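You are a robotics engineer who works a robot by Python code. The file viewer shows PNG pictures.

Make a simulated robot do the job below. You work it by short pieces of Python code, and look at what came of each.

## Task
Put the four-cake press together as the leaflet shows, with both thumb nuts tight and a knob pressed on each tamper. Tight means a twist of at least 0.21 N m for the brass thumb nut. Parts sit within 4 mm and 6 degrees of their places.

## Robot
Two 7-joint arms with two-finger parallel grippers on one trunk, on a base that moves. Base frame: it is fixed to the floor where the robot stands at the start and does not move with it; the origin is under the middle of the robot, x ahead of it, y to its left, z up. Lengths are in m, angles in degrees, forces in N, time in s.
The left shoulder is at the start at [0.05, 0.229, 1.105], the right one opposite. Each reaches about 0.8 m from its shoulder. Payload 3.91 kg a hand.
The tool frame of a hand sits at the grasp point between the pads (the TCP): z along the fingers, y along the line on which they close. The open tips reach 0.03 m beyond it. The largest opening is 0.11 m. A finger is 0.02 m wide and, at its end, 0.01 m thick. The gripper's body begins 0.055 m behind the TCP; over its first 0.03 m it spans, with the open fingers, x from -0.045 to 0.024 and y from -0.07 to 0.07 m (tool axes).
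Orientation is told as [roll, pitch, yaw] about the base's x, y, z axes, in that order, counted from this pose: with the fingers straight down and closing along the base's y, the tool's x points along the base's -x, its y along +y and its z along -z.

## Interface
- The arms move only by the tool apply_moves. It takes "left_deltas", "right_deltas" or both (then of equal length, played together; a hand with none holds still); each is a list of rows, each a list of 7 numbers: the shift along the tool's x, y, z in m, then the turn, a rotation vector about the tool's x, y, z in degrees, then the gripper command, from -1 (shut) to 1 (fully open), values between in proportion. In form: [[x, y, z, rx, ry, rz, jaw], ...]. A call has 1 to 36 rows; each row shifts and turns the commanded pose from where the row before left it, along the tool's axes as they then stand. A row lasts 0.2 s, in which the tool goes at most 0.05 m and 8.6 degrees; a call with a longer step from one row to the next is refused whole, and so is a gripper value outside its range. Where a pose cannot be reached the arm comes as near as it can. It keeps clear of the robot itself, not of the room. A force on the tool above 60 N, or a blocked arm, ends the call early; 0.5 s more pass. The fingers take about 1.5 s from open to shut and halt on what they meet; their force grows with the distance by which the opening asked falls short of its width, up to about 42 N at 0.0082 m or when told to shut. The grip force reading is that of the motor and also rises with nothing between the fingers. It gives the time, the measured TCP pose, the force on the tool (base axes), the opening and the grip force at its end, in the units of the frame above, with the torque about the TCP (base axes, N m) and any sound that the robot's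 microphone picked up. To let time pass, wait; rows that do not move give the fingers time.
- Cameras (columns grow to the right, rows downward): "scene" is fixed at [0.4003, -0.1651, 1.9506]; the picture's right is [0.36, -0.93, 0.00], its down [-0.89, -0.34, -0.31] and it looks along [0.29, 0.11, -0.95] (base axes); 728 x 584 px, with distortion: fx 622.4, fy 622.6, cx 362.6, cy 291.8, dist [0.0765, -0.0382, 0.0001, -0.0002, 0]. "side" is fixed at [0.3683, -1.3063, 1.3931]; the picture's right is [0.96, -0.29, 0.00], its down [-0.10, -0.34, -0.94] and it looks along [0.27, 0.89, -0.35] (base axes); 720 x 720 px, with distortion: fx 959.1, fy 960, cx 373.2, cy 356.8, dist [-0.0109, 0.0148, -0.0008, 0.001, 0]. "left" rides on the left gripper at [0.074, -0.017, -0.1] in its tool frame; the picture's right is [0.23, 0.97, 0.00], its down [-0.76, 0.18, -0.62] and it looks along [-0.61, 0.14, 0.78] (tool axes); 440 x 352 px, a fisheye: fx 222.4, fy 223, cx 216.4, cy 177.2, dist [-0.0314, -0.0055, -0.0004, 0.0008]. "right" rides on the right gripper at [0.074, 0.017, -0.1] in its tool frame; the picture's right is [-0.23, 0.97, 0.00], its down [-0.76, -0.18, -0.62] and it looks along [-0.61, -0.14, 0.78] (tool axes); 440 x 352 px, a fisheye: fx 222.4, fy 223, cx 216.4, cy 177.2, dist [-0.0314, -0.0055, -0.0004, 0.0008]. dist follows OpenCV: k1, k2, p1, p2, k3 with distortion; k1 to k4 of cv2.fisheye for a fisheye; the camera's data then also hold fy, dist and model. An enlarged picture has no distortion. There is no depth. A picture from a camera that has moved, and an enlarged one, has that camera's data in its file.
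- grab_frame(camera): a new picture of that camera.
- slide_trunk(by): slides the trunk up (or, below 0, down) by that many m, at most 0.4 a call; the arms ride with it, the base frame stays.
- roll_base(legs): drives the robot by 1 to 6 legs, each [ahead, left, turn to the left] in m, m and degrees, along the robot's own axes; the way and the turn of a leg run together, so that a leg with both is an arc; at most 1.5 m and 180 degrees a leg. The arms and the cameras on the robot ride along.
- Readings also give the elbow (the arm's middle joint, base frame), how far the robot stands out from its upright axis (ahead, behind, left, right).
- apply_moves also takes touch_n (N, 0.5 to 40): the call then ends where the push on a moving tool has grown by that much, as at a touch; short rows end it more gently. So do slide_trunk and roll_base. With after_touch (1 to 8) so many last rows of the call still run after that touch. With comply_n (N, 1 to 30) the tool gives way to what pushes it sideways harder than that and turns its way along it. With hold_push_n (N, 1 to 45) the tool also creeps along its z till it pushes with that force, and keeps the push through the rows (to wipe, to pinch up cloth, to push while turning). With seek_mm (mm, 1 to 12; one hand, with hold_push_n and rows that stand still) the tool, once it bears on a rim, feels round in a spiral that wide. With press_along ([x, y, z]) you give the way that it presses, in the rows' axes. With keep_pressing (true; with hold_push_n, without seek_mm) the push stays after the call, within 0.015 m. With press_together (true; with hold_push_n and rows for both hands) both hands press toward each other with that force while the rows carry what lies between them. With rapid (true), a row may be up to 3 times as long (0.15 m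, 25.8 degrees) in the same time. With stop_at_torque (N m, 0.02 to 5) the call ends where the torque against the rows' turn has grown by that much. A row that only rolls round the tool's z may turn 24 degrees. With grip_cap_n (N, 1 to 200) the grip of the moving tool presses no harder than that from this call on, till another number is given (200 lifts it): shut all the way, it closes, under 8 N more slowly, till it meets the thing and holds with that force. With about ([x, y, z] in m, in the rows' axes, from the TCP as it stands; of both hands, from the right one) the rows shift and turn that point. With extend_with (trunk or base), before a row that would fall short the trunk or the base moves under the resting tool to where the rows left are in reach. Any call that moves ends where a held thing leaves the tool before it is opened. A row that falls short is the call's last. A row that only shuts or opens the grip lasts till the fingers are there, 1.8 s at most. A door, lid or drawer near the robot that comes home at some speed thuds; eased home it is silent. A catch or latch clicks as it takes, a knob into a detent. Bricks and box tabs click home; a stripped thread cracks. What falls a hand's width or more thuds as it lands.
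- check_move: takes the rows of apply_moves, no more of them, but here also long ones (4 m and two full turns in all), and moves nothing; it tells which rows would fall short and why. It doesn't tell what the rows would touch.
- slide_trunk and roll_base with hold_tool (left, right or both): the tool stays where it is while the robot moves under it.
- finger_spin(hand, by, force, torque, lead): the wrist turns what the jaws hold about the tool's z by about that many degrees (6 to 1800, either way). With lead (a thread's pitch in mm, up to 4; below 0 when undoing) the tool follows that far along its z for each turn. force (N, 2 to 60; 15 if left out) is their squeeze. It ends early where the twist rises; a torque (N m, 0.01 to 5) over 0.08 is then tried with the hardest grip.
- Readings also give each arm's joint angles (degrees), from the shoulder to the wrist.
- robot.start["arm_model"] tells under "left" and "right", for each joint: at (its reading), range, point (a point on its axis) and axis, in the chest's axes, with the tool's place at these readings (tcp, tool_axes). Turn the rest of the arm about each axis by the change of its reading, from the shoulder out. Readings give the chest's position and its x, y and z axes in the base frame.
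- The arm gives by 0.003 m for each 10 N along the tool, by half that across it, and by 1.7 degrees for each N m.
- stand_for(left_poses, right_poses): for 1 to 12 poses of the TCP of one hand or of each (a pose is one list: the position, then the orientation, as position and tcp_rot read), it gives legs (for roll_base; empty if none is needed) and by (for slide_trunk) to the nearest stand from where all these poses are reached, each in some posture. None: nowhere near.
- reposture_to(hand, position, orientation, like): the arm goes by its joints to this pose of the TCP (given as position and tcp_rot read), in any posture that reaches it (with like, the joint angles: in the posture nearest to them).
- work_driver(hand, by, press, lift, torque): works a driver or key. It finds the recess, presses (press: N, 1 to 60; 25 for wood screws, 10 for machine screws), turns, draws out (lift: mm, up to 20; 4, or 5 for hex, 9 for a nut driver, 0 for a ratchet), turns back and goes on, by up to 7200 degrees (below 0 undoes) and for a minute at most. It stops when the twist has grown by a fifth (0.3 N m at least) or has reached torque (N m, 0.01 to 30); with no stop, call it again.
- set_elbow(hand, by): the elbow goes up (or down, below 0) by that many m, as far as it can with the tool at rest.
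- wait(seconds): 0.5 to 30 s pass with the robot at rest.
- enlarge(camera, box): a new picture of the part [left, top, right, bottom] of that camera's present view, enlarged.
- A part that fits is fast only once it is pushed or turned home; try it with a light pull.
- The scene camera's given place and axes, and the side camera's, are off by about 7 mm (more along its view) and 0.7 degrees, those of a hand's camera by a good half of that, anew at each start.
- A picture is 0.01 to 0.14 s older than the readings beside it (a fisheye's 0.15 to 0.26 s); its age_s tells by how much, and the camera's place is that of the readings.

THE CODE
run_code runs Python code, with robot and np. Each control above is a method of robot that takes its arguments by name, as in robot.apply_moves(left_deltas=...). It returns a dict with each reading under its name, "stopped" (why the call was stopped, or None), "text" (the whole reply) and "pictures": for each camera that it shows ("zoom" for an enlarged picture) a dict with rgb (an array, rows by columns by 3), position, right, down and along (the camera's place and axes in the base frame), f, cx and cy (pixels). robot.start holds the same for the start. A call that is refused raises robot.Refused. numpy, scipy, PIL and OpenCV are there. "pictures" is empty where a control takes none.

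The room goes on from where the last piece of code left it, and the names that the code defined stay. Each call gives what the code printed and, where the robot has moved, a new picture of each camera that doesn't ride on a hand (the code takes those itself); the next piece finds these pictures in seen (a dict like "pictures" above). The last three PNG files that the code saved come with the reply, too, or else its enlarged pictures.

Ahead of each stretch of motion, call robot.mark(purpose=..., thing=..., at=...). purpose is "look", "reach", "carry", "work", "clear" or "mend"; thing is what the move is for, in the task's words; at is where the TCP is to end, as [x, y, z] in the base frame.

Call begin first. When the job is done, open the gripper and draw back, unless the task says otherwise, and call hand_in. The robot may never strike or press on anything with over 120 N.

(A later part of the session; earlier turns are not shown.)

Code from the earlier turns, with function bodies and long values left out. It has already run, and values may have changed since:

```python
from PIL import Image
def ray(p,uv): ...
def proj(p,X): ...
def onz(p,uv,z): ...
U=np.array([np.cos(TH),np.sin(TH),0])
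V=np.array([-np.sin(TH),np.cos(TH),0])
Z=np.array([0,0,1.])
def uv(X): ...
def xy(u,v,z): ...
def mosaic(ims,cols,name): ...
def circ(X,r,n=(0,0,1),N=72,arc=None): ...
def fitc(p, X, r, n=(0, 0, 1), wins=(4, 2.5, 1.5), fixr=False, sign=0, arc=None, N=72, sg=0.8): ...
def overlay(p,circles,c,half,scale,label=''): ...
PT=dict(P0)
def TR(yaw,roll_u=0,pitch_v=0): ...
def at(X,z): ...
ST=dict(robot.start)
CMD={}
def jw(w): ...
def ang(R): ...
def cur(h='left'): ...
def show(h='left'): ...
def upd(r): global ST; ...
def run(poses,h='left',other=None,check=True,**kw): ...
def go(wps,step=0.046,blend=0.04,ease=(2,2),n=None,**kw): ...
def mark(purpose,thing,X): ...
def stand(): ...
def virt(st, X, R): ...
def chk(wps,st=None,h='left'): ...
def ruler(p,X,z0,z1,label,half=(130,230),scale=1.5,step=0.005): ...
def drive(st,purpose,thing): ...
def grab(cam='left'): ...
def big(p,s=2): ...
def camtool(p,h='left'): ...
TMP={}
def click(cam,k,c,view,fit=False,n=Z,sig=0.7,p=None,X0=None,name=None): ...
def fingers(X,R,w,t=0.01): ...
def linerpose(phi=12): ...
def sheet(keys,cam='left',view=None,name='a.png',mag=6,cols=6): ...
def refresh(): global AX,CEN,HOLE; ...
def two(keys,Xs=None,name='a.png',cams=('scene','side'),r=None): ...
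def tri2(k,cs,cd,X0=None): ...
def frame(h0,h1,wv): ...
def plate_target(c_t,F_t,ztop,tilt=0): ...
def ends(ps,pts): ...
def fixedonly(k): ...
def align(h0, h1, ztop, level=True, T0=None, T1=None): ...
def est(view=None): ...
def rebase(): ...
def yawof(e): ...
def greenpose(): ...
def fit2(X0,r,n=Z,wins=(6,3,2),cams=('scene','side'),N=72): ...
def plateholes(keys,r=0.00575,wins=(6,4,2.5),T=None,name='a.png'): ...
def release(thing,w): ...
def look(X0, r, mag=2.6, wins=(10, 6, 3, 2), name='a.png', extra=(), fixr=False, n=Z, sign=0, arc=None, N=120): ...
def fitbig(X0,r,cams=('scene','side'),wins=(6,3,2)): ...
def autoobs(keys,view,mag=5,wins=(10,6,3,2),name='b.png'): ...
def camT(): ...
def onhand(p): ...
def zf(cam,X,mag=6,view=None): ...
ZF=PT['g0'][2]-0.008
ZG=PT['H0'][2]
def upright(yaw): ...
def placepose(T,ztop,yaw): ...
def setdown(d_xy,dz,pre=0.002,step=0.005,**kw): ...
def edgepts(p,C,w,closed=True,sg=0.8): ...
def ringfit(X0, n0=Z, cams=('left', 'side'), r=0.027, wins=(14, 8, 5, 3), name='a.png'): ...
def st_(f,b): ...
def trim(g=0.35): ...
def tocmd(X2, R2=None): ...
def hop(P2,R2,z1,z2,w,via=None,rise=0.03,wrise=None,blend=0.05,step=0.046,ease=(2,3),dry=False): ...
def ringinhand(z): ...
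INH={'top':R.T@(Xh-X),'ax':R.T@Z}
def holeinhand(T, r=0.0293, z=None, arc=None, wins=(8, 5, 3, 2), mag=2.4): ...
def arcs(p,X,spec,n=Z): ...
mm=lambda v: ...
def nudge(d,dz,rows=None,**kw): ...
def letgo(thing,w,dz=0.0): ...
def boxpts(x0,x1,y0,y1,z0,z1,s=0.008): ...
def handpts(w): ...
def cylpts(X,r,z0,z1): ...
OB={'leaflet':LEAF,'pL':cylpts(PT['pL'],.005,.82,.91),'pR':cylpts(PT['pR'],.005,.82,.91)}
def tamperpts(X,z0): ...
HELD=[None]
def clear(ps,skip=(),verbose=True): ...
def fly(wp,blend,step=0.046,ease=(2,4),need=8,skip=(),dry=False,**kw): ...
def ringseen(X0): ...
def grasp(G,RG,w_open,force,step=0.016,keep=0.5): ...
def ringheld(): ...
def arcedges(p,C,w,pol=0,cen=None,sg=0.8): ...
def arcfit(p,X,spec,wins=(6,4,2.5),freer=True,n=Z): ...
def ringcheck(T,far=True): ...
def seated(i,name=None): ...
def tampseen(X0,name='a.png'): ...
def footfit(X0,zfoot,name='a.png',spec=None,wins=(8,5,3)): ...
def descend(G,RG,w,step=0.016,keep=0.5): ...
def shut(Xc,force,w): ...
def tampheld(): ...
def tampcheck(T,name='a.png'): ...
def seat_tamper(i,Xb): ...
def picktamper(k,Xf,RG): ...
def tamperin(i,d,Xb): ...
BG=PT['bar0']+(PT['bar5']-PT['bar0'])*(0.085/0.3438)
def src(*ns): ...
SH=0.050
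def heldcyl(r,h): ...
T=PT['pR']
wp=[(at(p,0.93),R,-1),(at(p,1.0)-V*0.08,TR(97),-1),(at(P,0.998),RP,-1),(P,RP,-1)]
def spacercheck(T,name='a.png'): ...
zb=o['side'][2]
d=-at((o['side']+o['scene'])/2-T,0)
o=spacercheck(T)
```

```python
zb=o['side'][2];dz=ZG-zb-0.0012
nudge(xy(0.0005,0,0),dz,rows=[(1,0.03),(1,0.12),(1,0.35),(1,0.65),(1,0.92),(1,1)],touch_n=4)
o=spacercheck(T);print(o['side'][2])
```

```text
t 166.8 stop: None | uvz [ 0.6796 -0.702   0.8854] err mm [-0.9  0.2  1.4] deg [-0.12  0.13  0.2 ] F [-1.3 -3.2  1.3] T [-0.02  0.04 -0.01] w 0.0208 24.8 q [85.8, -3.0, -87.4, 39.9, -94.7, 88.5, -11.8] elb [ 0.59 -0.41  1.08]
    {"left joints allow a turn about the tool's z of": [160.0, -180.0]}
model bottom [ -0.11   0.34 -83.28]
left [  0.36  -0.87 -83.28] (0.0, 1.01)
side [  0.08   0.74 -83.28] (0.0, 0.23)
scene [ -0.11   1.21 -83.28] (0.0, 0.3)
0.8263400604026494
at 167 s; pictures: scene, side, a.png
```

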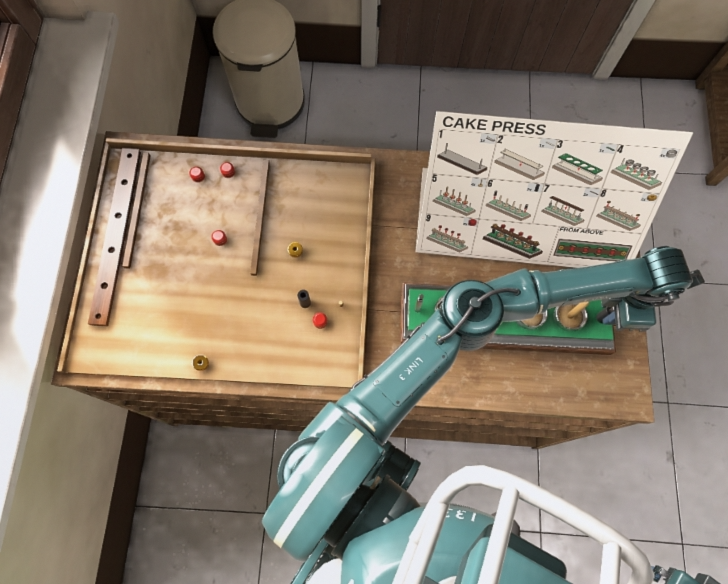

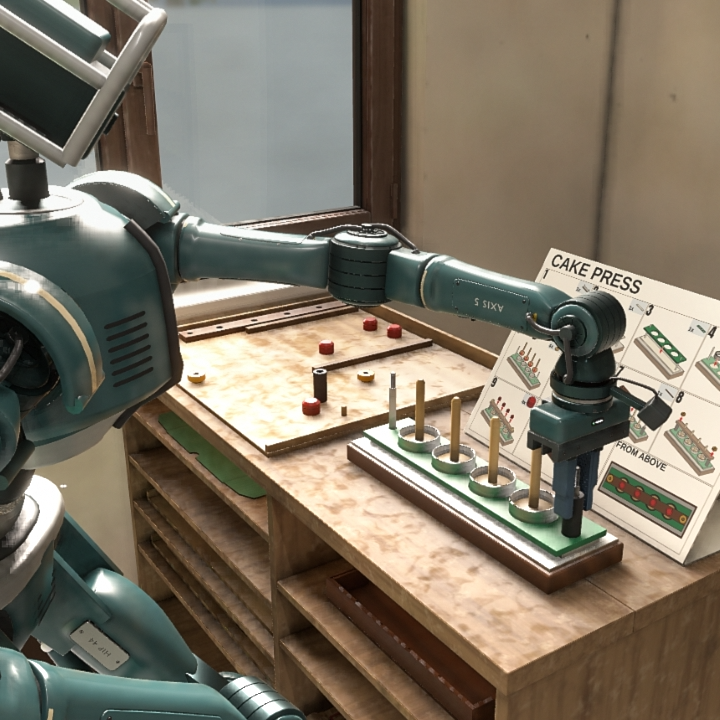

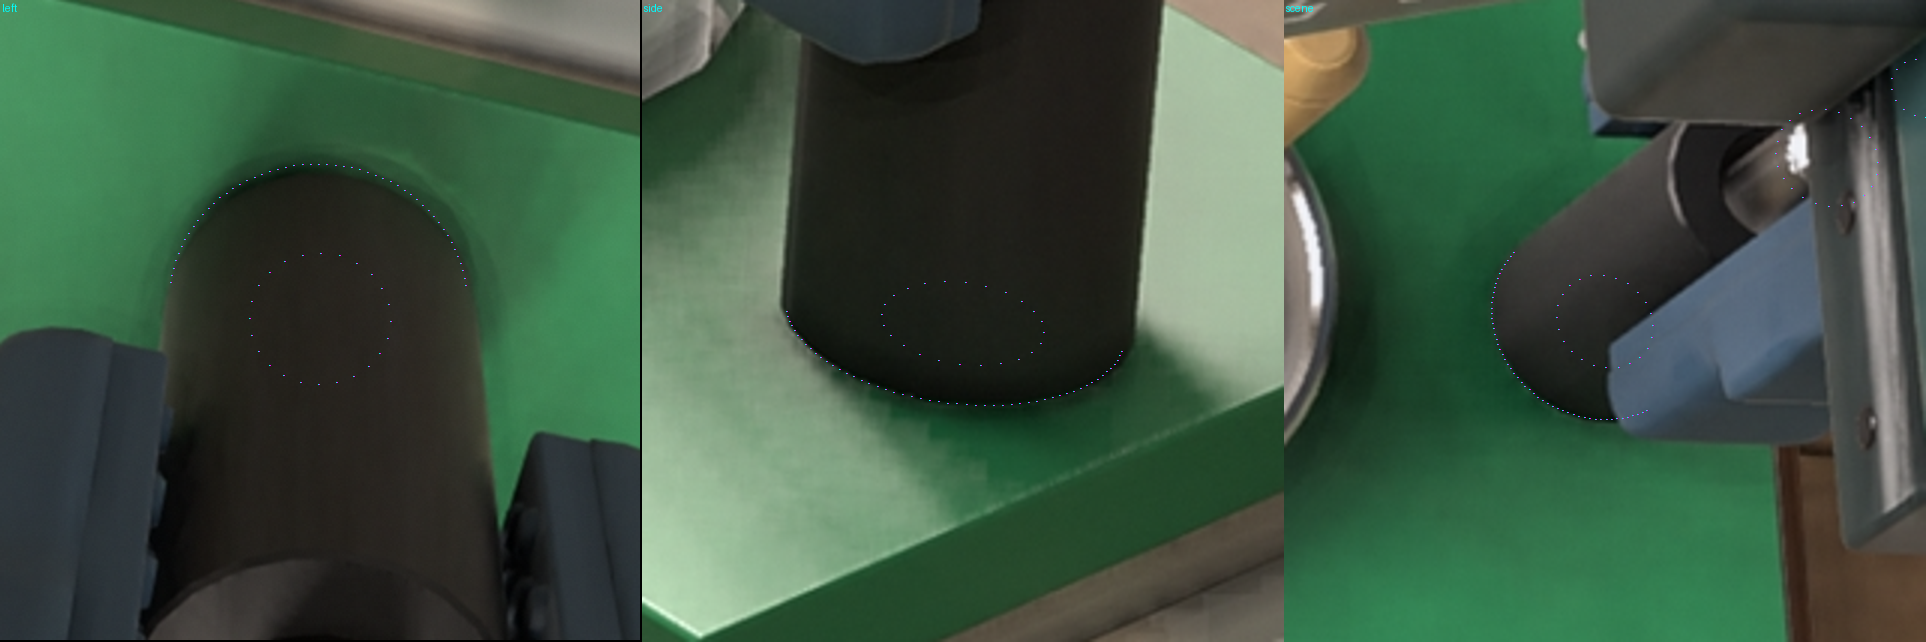

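```python
letgo('first black spacer',0.036,-0.0003); HELD[0]=None; OB['SR']=cylpts(PT['pR'],0.0105,ZG,ZG+SH)
OB['peg2']=cylpts(PT['s2'],0.004,ZF,ZF+0.02)
S=PT['s1'];RG=TR(100);G=S+Z*0.008
p,R=CMD['left']
mark('reach','second black spacer',G)
wp=[(at(p,0.978),R,jw(0.04)),(at(S,0.975)-V*0.09,TR(98),jw(0.042)),(G+Z*0.05,RG,jw(0.042)),(G+Z*0.032,RG,jw(0.042))]
r=fly(wp,0.035,need=4)
if r:
    X0=look(S,0.0105,mag=5,wins=(10,6,3,2),extra=[circ(S,0.0057)])
    Sr=at(PT['pR'],ZG+SH);Xc,e,ims=fit2(Sr,0.0105);print('right spacer top',mm(Xc-Sr),e);mosaic(ims,2,'b.png')
```

```text
t 167.7 stop: None | uvz [ 0.6802 -0.7024  0.8836] err mm [-0.3 -0.2 -0.1] deg [-0.02  0.13  0.2 ] F [-0.1 -0.1  0.2] T [-0.03  0.04  0.05] w 0.0355 0.1 q [85.7, -2.9, -87.4, 39.9, -94.8, 88.4, -11.9] elb [ 0.59 -0.41  1.08]
    {"left joints allow a turn about the tool's z of": [160.0, -180.0]}
clearance mm {'SR': 8, 'pR': 13, 's1': 15, 'T0': 27, 'T1': 28, 'T2': 29, 'R3': 30, 'T3': 30, 'pL': 36, 'k1': 39}
t 171.9 stop: None | uvz [ 0.6915 -0.1418  0.8825] err mm [2.2 0.9 4.3] deg [-0.25  0.26 -0.3 ] F [ 0.5 -0.8  0.1] T [-0.01  0.03  0.03] w 0.0414 0.0 q [79.1, 104.0, -87.0, 119.8, -91.2, 82.2, -30.2] elb [0.49 0.07 1.11]
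    {"left joints allow a turn about the tool's z of": [140.0, -200.0]}
look: off mm [ 0.39 -0.74  0.  ] dia 21.82 fit 0.18
right spacer top [ 0.14  0.62 -0.13] 6.402316091874292e-05
at 172 s; pictures: scene, side, a.png, b.png
```

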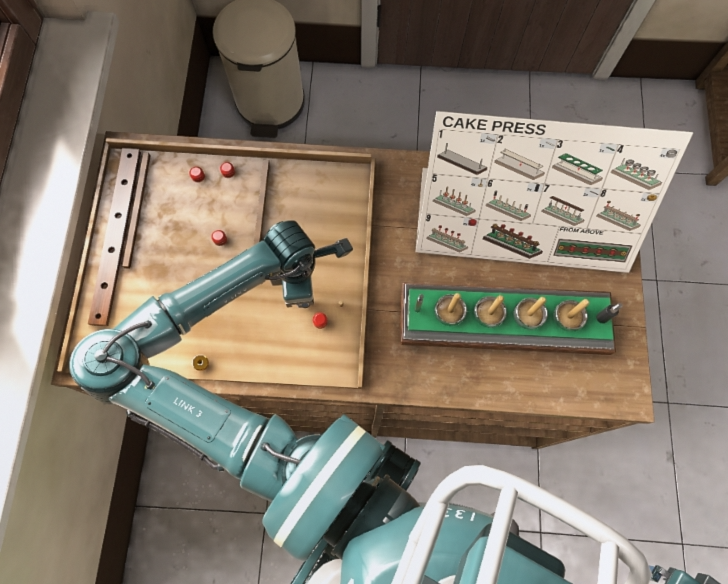

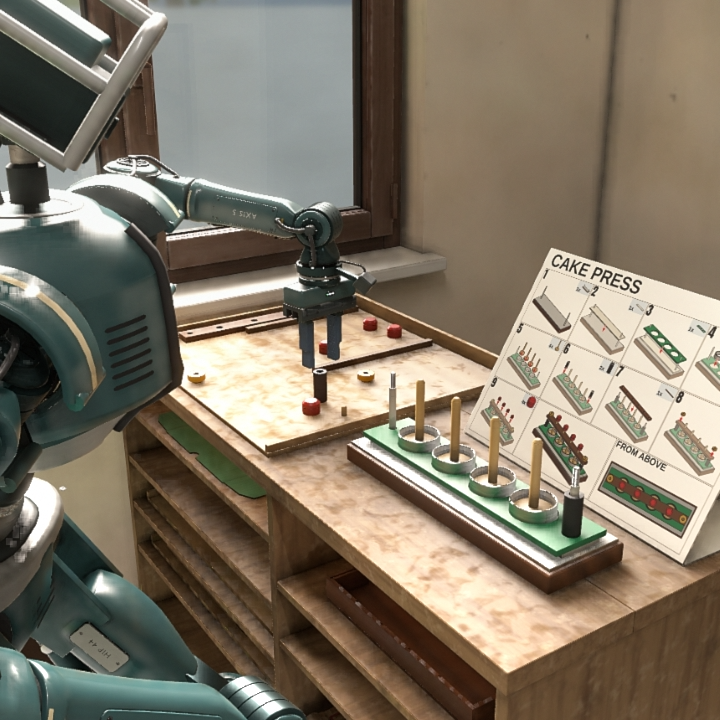

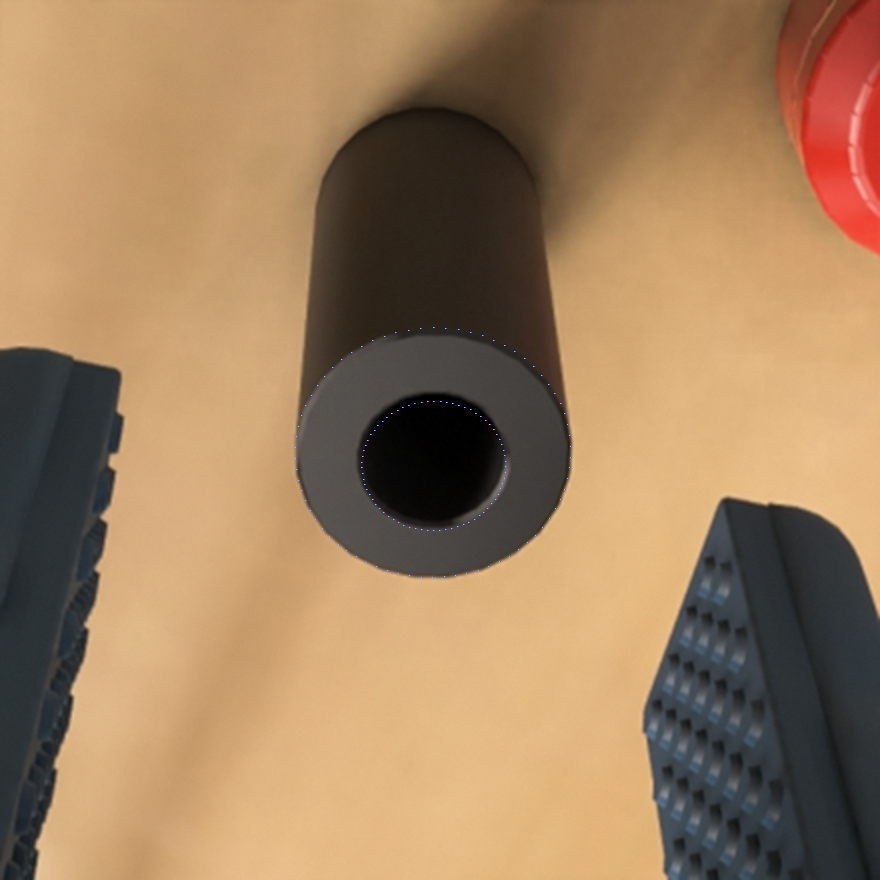

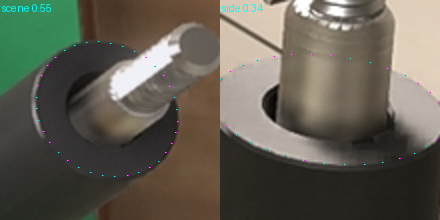

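```python
Sx=at((X0+S)/2,S[2]);G=Sx+Z*0.008
descend(G,RG,0.032,keep=0.3)
X1=look(Sx,0.0105,mag=5,wins=(8,5,3,2),name=None)
shut(X1,30,0.024)
X2=look(X1,0.0105,mag=5,wins=(8,5,3,2),extra=[circ(X1,0.0057)],name='b.png')
X,R=est();INH['top']=R.T@(X2-X);INH['ax']=R.T@Z;print(INH['top'],INH['ax'])
if 0.019<ST['left_grip_width']<0.022 and np.abs(INH['top'][:2]).max()<0.004:
    OB.pop('s1',None);HELD[0]=heldcyl(0.0105,SH)
    T=PT['pL'];P,RP=placepose(T,T[2]+SH+0.006,91)
    p,R=CMD['left']
    mark('carry','second black spacer',placepose(T,ZG+SH,91)[0])
    wp=[(at(p,0.92),R,-1),(at(p,0.995)-V*0.07,TR(97),-1),(at(P,0.997),RP,-1),(P,RP,-1)]
    r=fly(wp,0.03,need=4)
    if r: o=spacercheck(T)
```

```text
t 173.0 stop: None | uvz [ 0.6906 -0.1422  0.8472] err mm [1.8 0.9 2.1] deg [-0.03 -0.03  0.02] F [-0.2 -0.  -0.3] T [ 0.01 -0.   -0.03] w 0.0316 0.0 q [75.7, 103.0, -90.8, 119.2, -94.5, 75.6, -29.0] elb [0.49 0.07 1.11]
    {"left joints allow a turn about the tool's z of": [140.0, -200.0]}
look: off mm [ 0.3  -0.59  0.  ] dia 21.93 fit 0.19
t 174.3 stop: None | uvz [ 0.6906 -0.1414  0.8475] err mm [2.5 1.8 2.4] deg [-0.03 -0.03  0.02] F [-0.2 -0.  -0.2] T [ 0.02 -0.03 -0.01] w 0.0204 25.1 q [75.7, 103.0, -90.8, 119.4, -94.5, 75.5, -28.9] elb [0.49 0.07 1.11]
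    {"left joints allow a turn about the tool's z of": [140.0, -200.0]}
look: off mm [0.59 1.47 0.  ] dia 21.32 fit 0.3
[-0.0003 -0.0004  0.0093] [ 0.0003 -0.0006 -1.    ]
clearance mm {'pL': 8, 'k1': 17, 'T0': 45}
t 176.9 stop: None | uvz [ 0.6763 -0.3577  0.9759] err mm [-0.6  1.2  0.9] deg [ 0.22  0.04 -0.1 ] F [ 1.   0.2 -0.8] T [-0.02  0.01  0.03] w 0.0204 25.3 q [91.0, 65.4, -79.2, 116.4, -84.4, 100.5, -3.4] elb [ 0.64 -0.07  1.11]
    {"left joints allow a turn about the tool's z of": [170.0, -170.0]}
model bottom [0.38 1.08 6.66]
left [ 0.64 -0.01  6.66] (0.0, 0.63)
side [ 0.35 -0.4   6.66] (0.0, 0.05)
scene [3.12 0.66 6.66] (0.0, 0.45)
at 177 s; pictures: scene, side, b.png, a.png
```

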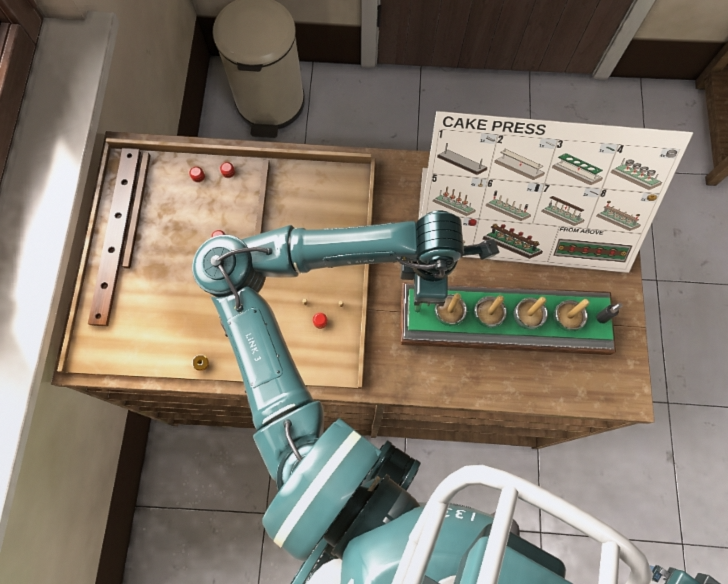

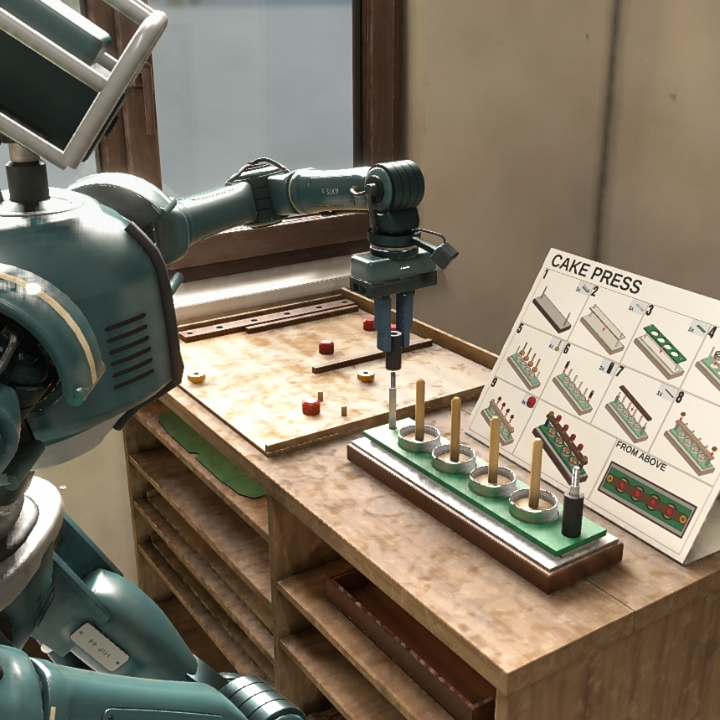

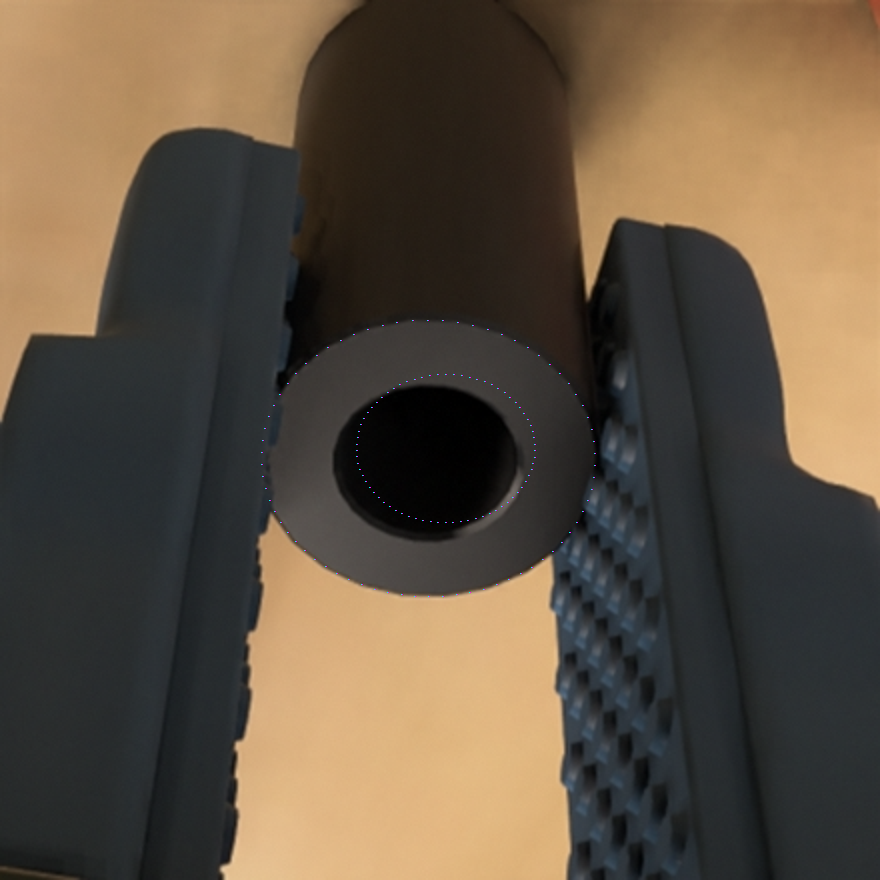

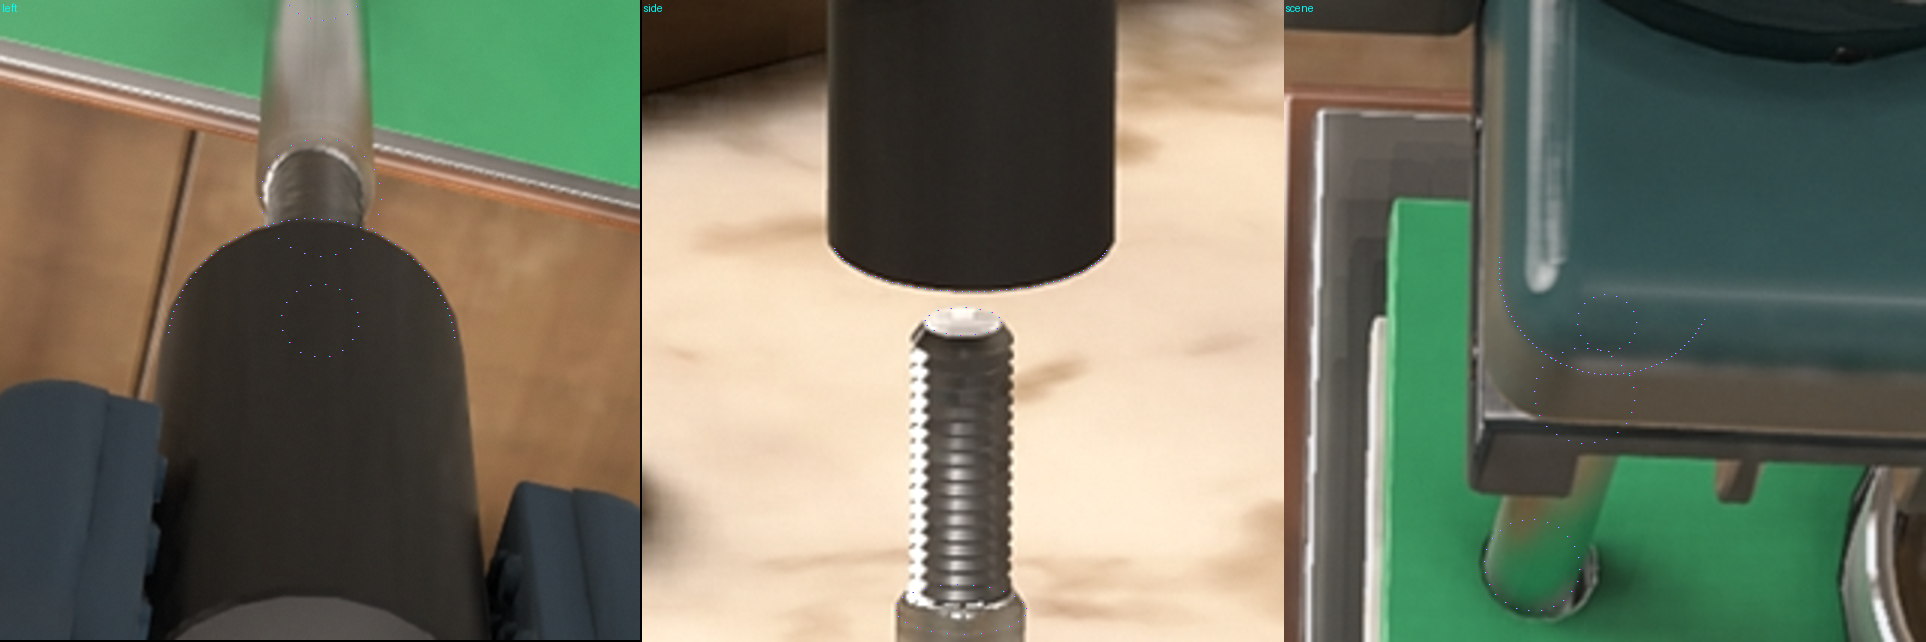

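```python
zb=o['side'][2]
nudge(xy(-0.0001,0.0002,0),0.8915-zb,rows=[(0.6,0.1),(1,0.35),(1,0.7),(1,1)])
o=spacercheck(T)
```

```text
t 178.1 stop: None | uvz [ 0.675  -0.3595  0.9512] err mm [-1.8 -0.8  1.1] deg [ 0.22  0.04 -0.1 ] F [ 0.2  0.1 -0.8] T [0.03 0.01 0.02] w 0.0204 25.5 q [88.1, 65.7, -80.4, 117.4, -87.1, 97.5, -3.1] elb [ 0.63 -0.06  1.1 ]
    {"left joints allow a turn about the tool's z of": [170.0, -170.0]}
model bottom [ -1.47  -0.26 -17.79]
left [ -1.15  -1.36 -17.79] (0.0, 0.56)
side [ -1.78  -1.8  -17.79] (0.0, 0.12)
scene [  0.15  -0.4  -17.79] (-0.0, 0.73)
at 178 s; pictures: scene, side, a.png
```

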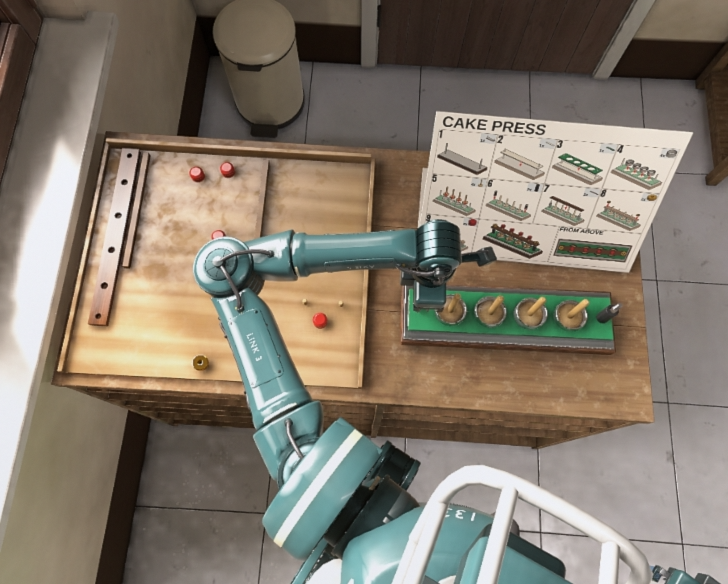

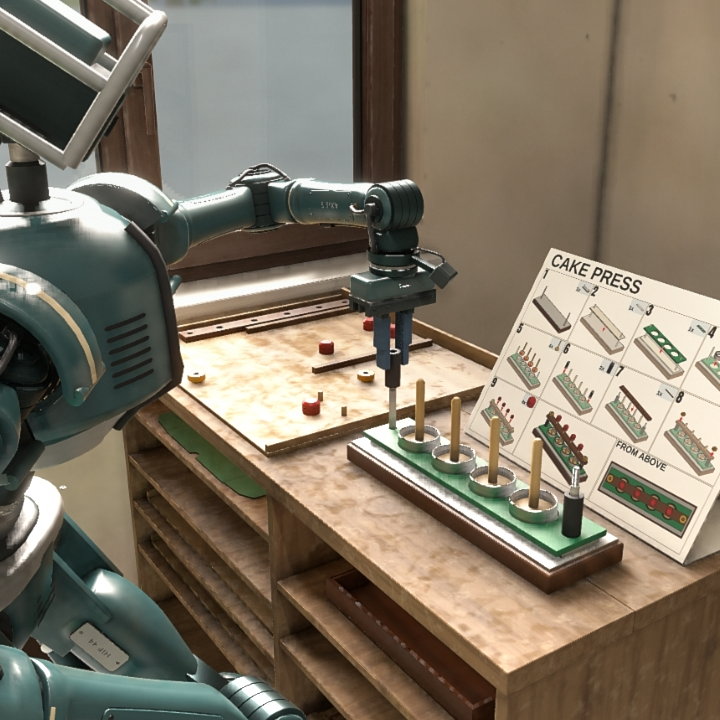

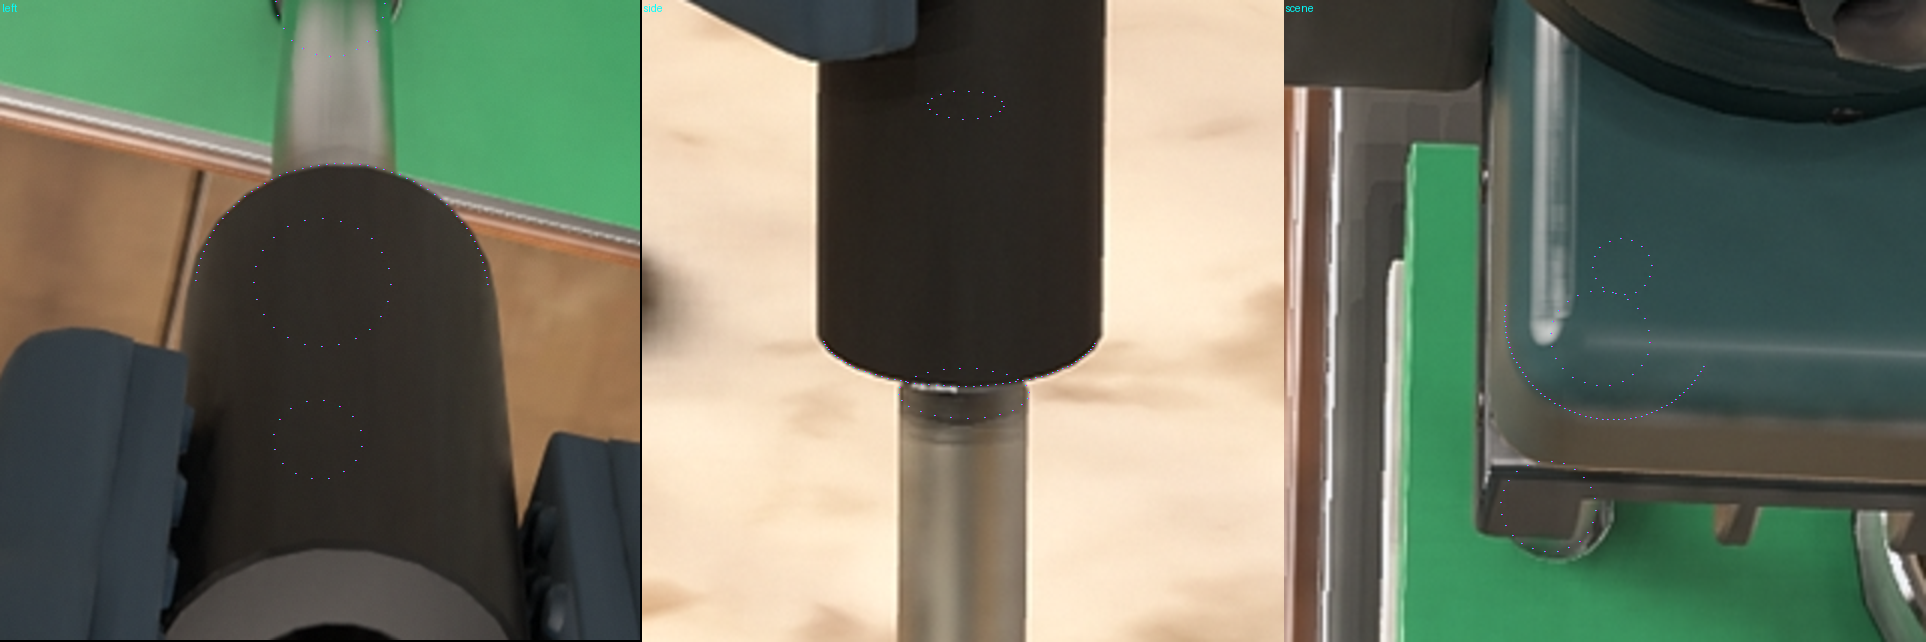

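```python
zb=o['side'][2];dz=ZG-zb-0.0012
nudge(xy(0.0009,0.0005,0),dz,rows=[(1,0.04),(1,0.13),(1,0.35),(1,0.65),(1,0.92),(1,1)],touch_n=5)
o=spacercheck(T);print(o['side'][2])
```

```text
t 181.2 stop: None | uvz [ 0.677  -0.3573  0.8865] err mm [-0.6  0.9  3.3] deg [ 0.22  0.04 -0.1 ] F [0.8 0.1 1.3] T [ 0.03  0.01 -0.02] w 0.0204 25.3 q [80.3, 66.1, -84.0, 117.3, -94.9, 89.4, -3.9] elb [ 0.63 -0.06  1.08]
    {"left joints allow a turn about the tool's z of": [160.0, -170.0]}
model bottom [  0.36   0.83 -83.07]
left [  0.89  -0.6  -83.07] (0.0, 0.49)
side [ -0.    -1.27 -83.07] (0.0, 0.41)
scene [ -0.04   3.17 -83.07] (0.0, 0.71)
0.8266996211001134
at 181 s; pictures: scene, side, a.png
```

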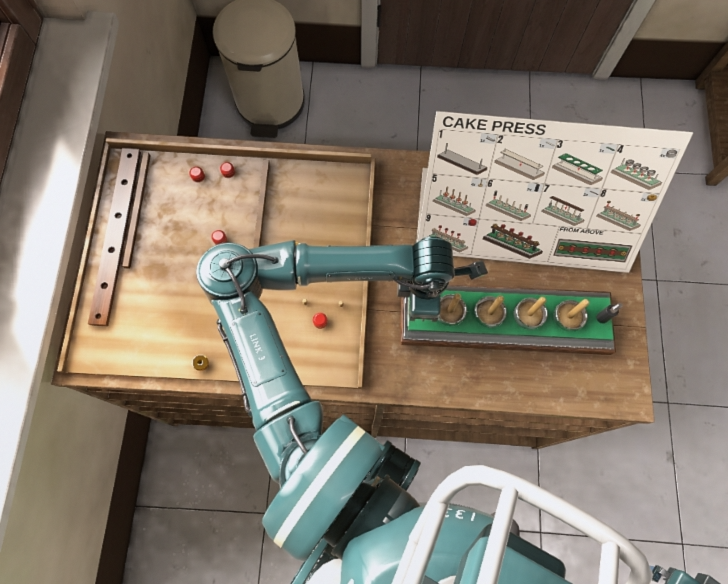

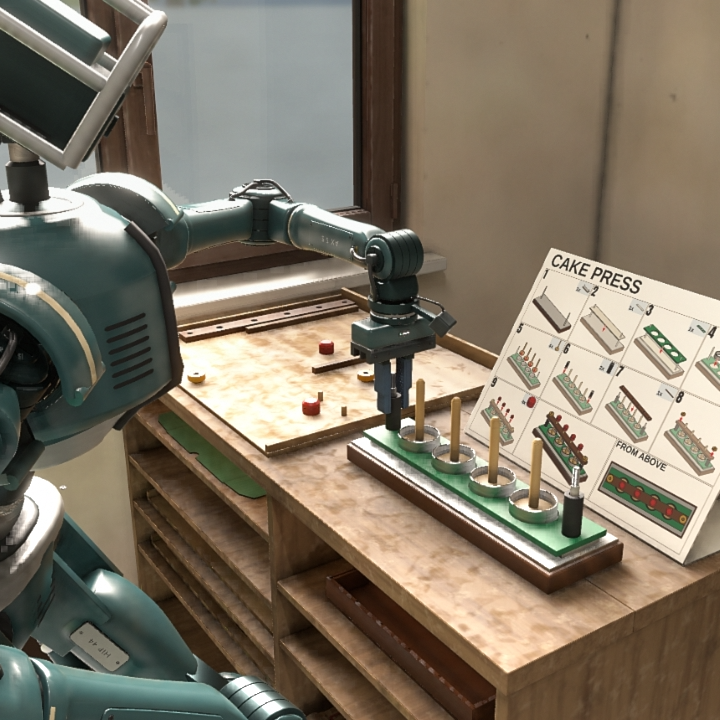

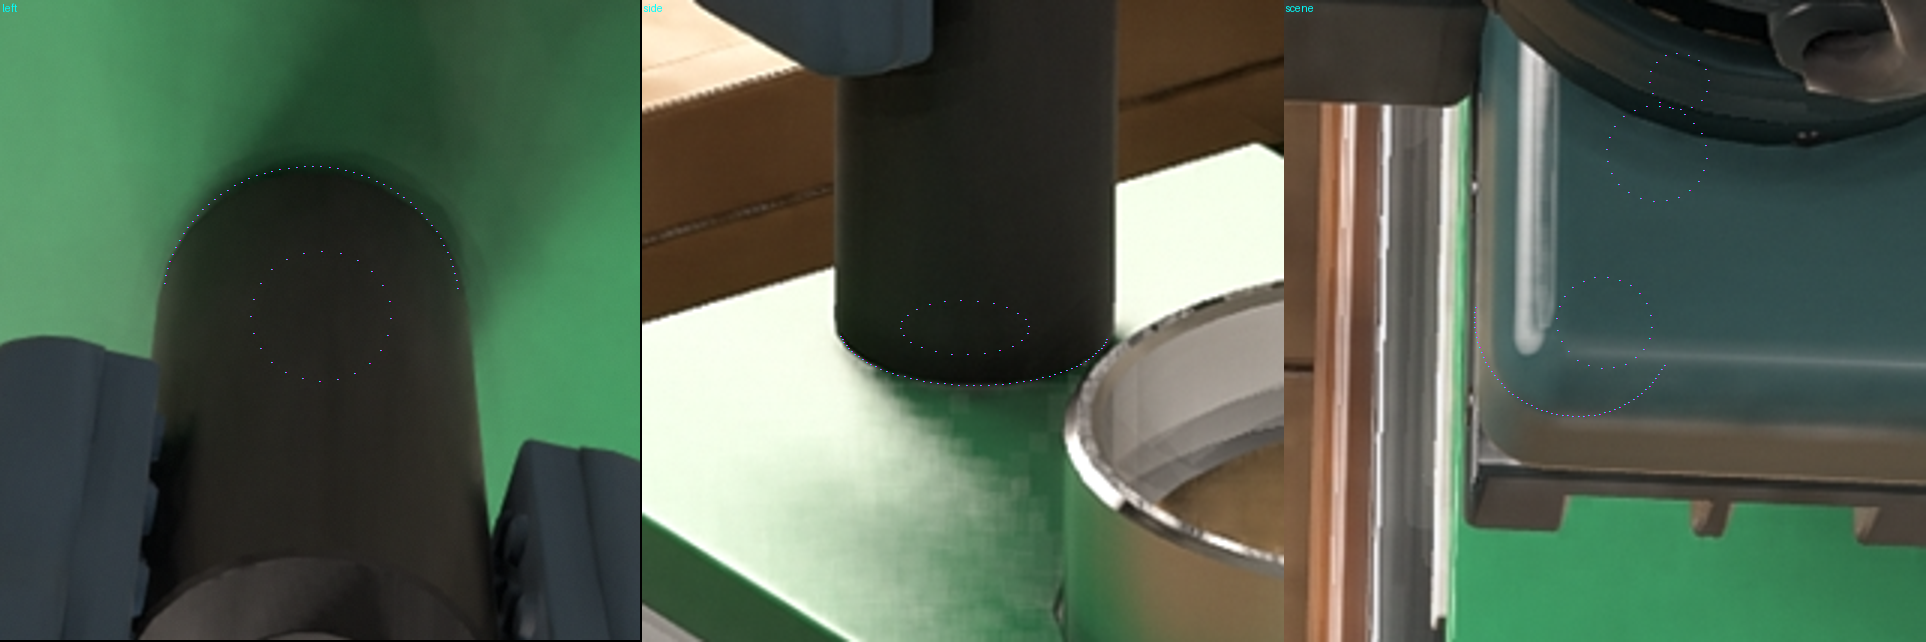

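```python
print(uv(BG));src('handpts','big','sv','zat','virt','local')
Bm=(PT['bar0']+PT['bar5'])/2
p=zf('scene',Bm,2.4);im1=overlay(p,[circ(PT[f'bar{i}'],0.0056 if i in(0,5) else 0.0068) for i in range(6)]+[circ(BG,0.002)],proj(p,Bm)[0],290,1)
p=zf('side',Bm,3);im2=overlay(p,[circ(PT[f'bar{i}'],0.0056 if i in(0,5) else 0.0068) for i in range(6)],proj(p,Bm)[0],290,1)
mosaic([im1,im2],2,'a.png')
r=robot.enlarge(camera='scene',box=[480,160,690,275]);Image.fromarray(r['pictures']['zoom']['rgb']).resize((1260,690),Image.BICUBIC).save('b.png')
```

```text
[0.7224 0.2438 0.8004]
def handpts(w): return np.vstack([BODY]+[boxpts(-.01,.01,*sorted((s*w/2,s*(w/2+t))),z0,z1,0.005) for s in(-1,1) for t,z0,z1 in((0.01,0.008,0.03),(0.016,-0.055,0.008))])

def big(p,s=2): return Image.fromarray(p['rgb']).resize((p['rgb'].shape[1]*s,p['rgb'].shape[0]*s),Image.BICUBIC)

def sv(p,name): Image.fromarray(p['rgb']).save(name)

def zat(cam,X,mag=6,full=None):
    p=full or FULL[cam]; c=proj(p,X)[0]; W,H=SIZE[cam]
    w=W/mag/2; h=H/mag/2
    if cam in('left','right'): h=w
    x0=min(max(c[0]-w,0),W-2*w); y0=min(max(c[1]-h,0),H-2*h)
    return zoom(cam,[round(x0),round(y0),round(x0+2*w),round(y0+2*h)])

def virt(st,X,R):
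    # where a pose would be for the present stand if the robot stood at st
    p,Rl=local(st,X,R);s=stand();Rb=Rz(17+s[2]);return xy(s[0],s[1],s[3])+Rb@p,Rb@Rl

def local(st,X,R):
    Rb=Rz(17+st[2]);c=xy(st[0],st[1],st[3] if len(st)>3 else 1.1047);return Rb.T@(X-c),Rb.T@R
at 181 s; pictures: a.png, b.png
```

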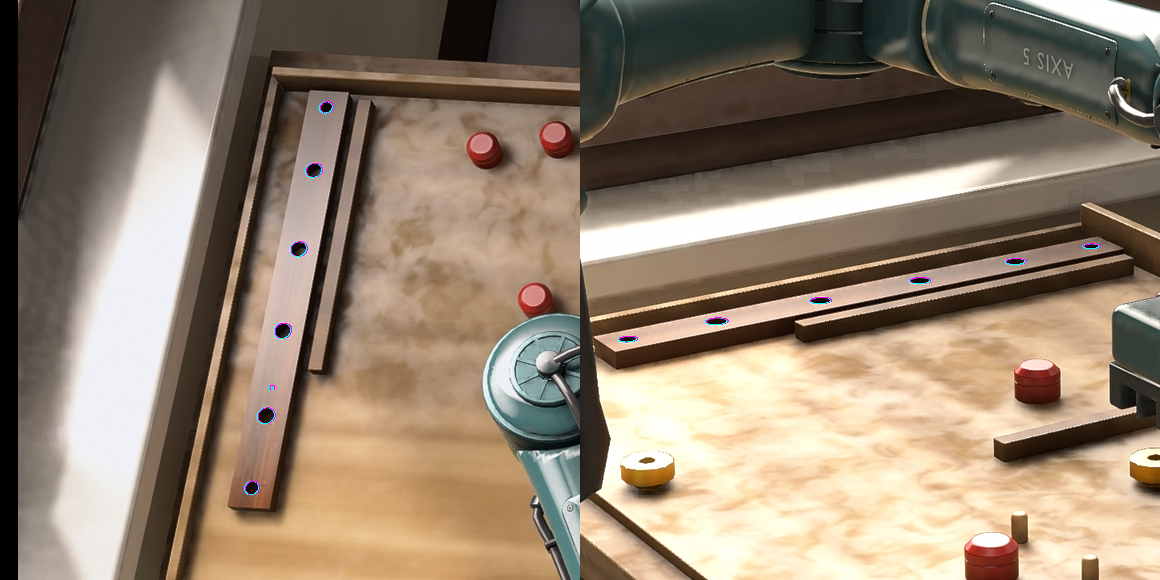

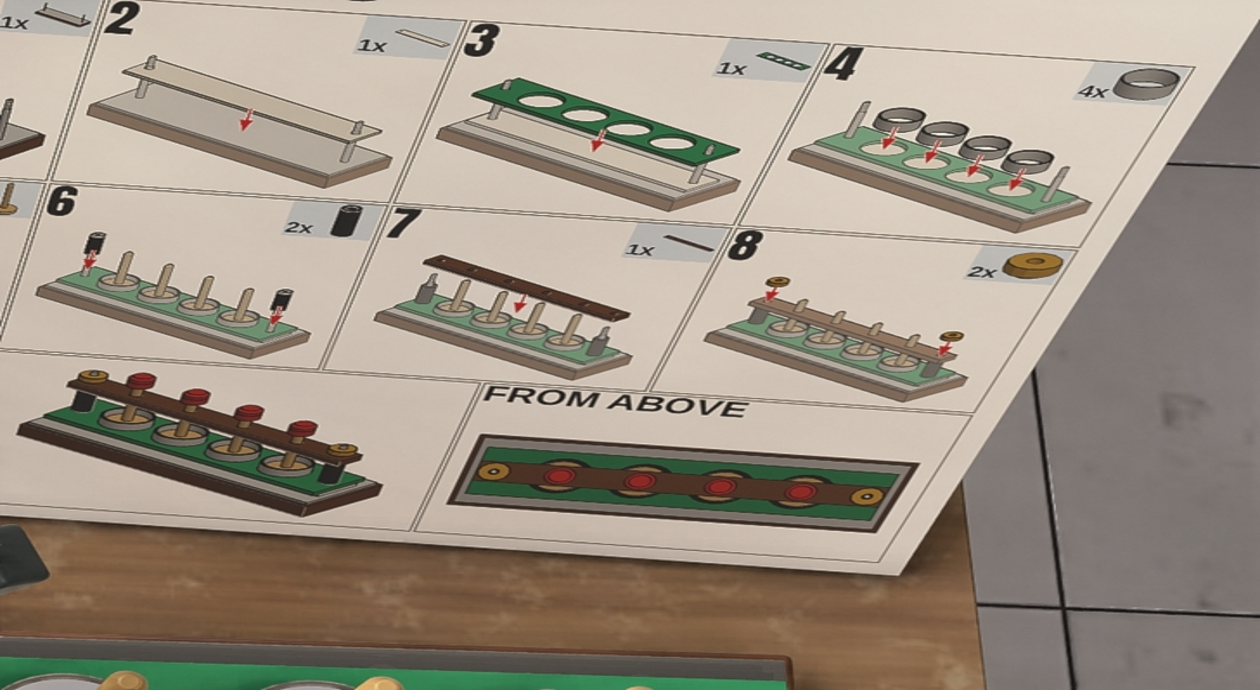

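```python
pa=zf('scene',Bm,2.4);pb=zf('side',Bm,3)
oa=np.round(proj(pa,Bm)[0])-290;ob=np.round(proj(pb,Bm)[0])-290
def plane(p,o,a,b):
    r1=ray(p,o+np.array(a));r2=ray(p,o+np.array(b));n=np.cross(r1[1],r2[1]);return n/np.linalg.norm(n),r1[0]
n1,c1=plane(pa,oa,(232,40),(110,560));n2,c2=plane(pb,ob,(0,263),(560,172))
for u_ in(0.6,0.9):
    X=np.linalg.solve(np.array([n1,n2,U]),[n1@c1,n2@c2,u_]);print(uv(X))
RG=TR(180);G=at(BG,ZF+0.0315)
p,R=CMD['left']
print(chk([(at(p,0.975),R),(at(G,0.93)-V*0.2,TR(150)),(G+Z*0.03,RG),(G,RG),(G+Z*0.12,RG)]))
```

```text
[0.6    0.3289 0.8275]
[0.9    0.3281 0.8215]
every row is in reach
at 181 s; pictures: scene, side, 902_zoom.png, 903_zoom.png
```

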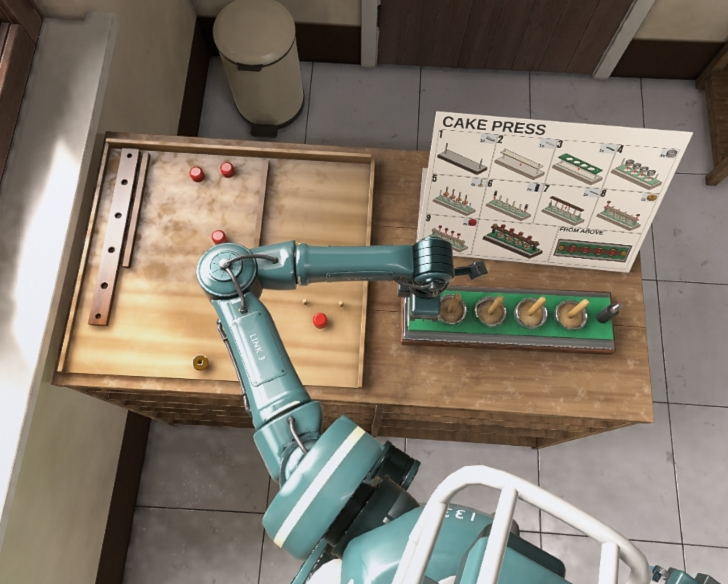

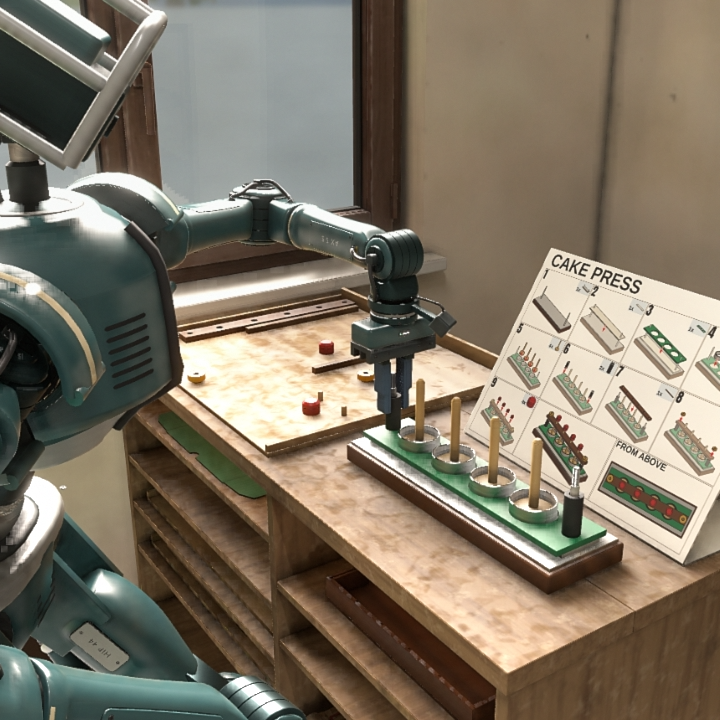

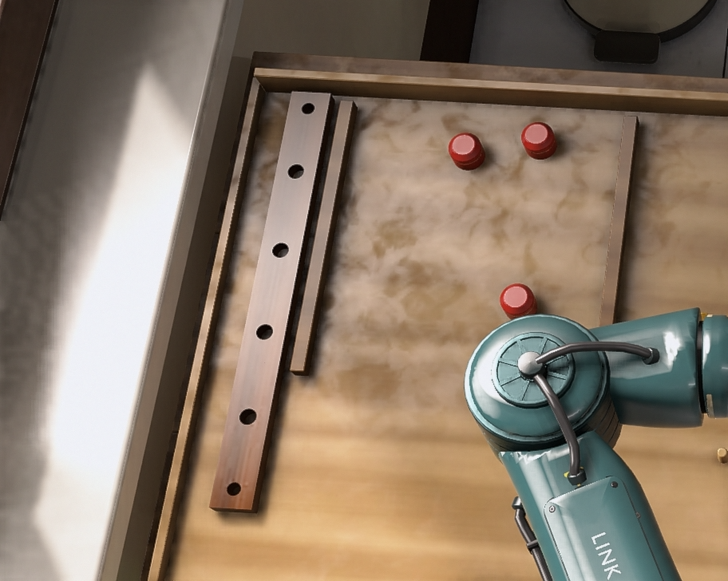

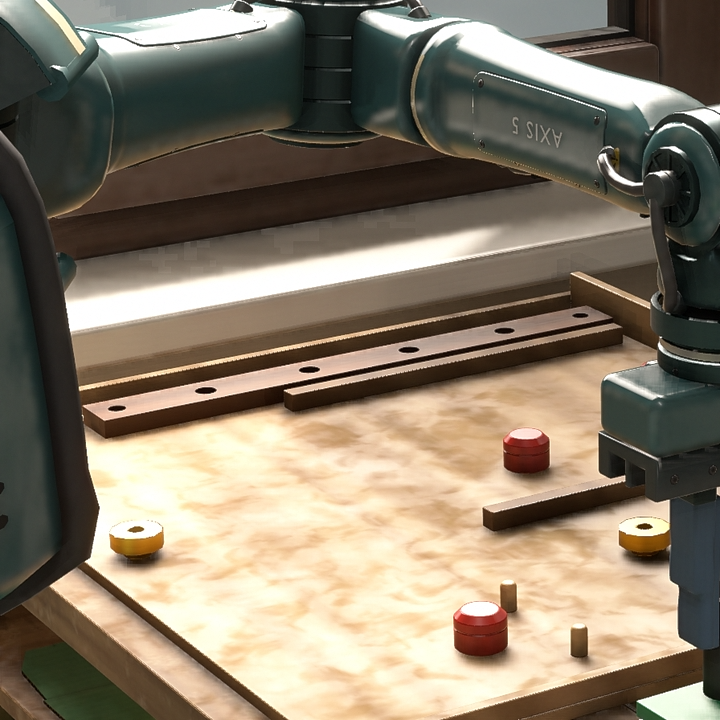

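```python
letgo('second black spacer',0.036); HELD[0]=None; OB['SL']=cylpts(PT['pL'],0.0105,ZG,ZG+SH)
OB['peg1']=cylpts(PT['s1'],0.004,ZF,ZF+0.02)
p,R=CMD['left']
mark('reach','guide bar',G)
wp=[(at(p,0.972),R,jw(0.04)),(at(G,0.93)-V*0.25,TR(140),jw(0.046)),(G+Z*0.06,RG,jw(0.046)),(G+Z*0.024,RG,jw(0.046))]
r=fly(wp,0.035,need=4)
def barlook(name='a.png'):
    p=zf('left',BG,2.2);out=[];C=[]
    for k,rr in(('bar0',0.00555),('bar1',0.00685)):
        Xc,r_,e=fitc(p,PT[k],rr,Z,wins=(8,5,3),fixr=True);Xo=onz(p,proj(p,Xc)[0],PT[k][2]);out.append(Xo);C.append(circ(Xo,rr));print(k,mm(Xo-PT[k]),e)
    overlay(p,C+[np.array([PT['dv0'],PT['dv1']])],(220,220),220,2).save(name);return out
if r:
    hb=barlook()
    Sr=at(PT['pL'],ZG+SH);Xc,e,ims=fit2(Sr,0.0105);print('left spacer top',mm(Xc-Sr),e);mosaic(ims,2,'b.png')
```

```text
t 181.8 stop: None | uvz [ 0.6774 -0.3586  0.8843] err mm [-0.2 -0.5  1.1] deg [ 0.22  0.04 -0.1 ] F [ 0.2  0.6 -0.1] T [ 0.04 -0.    0.03] w 0.0356 0.1 q [80.2, 65.9, -84.1, 117.2, -95.0, 89.3, -3.8] elb [ 0.63 -0.06  1.08]
    {'left_mean force': [0.1, 0.24, 0.6], 'right_mean force': [-0.22, -0.19, -0.03], "left joints allow a turn about the tool's z of": [160.0, -170.0]}
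clearance mm {'SL': 8, 'pL': 13, 'R0': 31, 'T0': 39}
t 186.3 stop: None | uvz [0.7226 0.2441 0.8445] err mm [0.3 0.3 0.9] deg [ 0.1 -0.  -0.3] F [ 0.4 -0.3  0.3] T [ 0.03 -0.02  0.  ] w 0.0456 0.0 q [86.6, 104.4, -107.4, 40.7, -73.6, 77.2, -31.7] elb [0.48 0.07 1.1 ]
    {"left joints allow a turn about the tool's z of": [140.0, -200.0]}
bar0 [-1.34 -0.34  0.  ] 0.15127594013735332
bar1 [-0.91 -0.27  0.  ] 0.04204995569604328
left spacer top [ 0.43 -0.69  0.03] 1.7986313370742292e-05
at 186 s; pictures: scene, side, a.png, b.png
```

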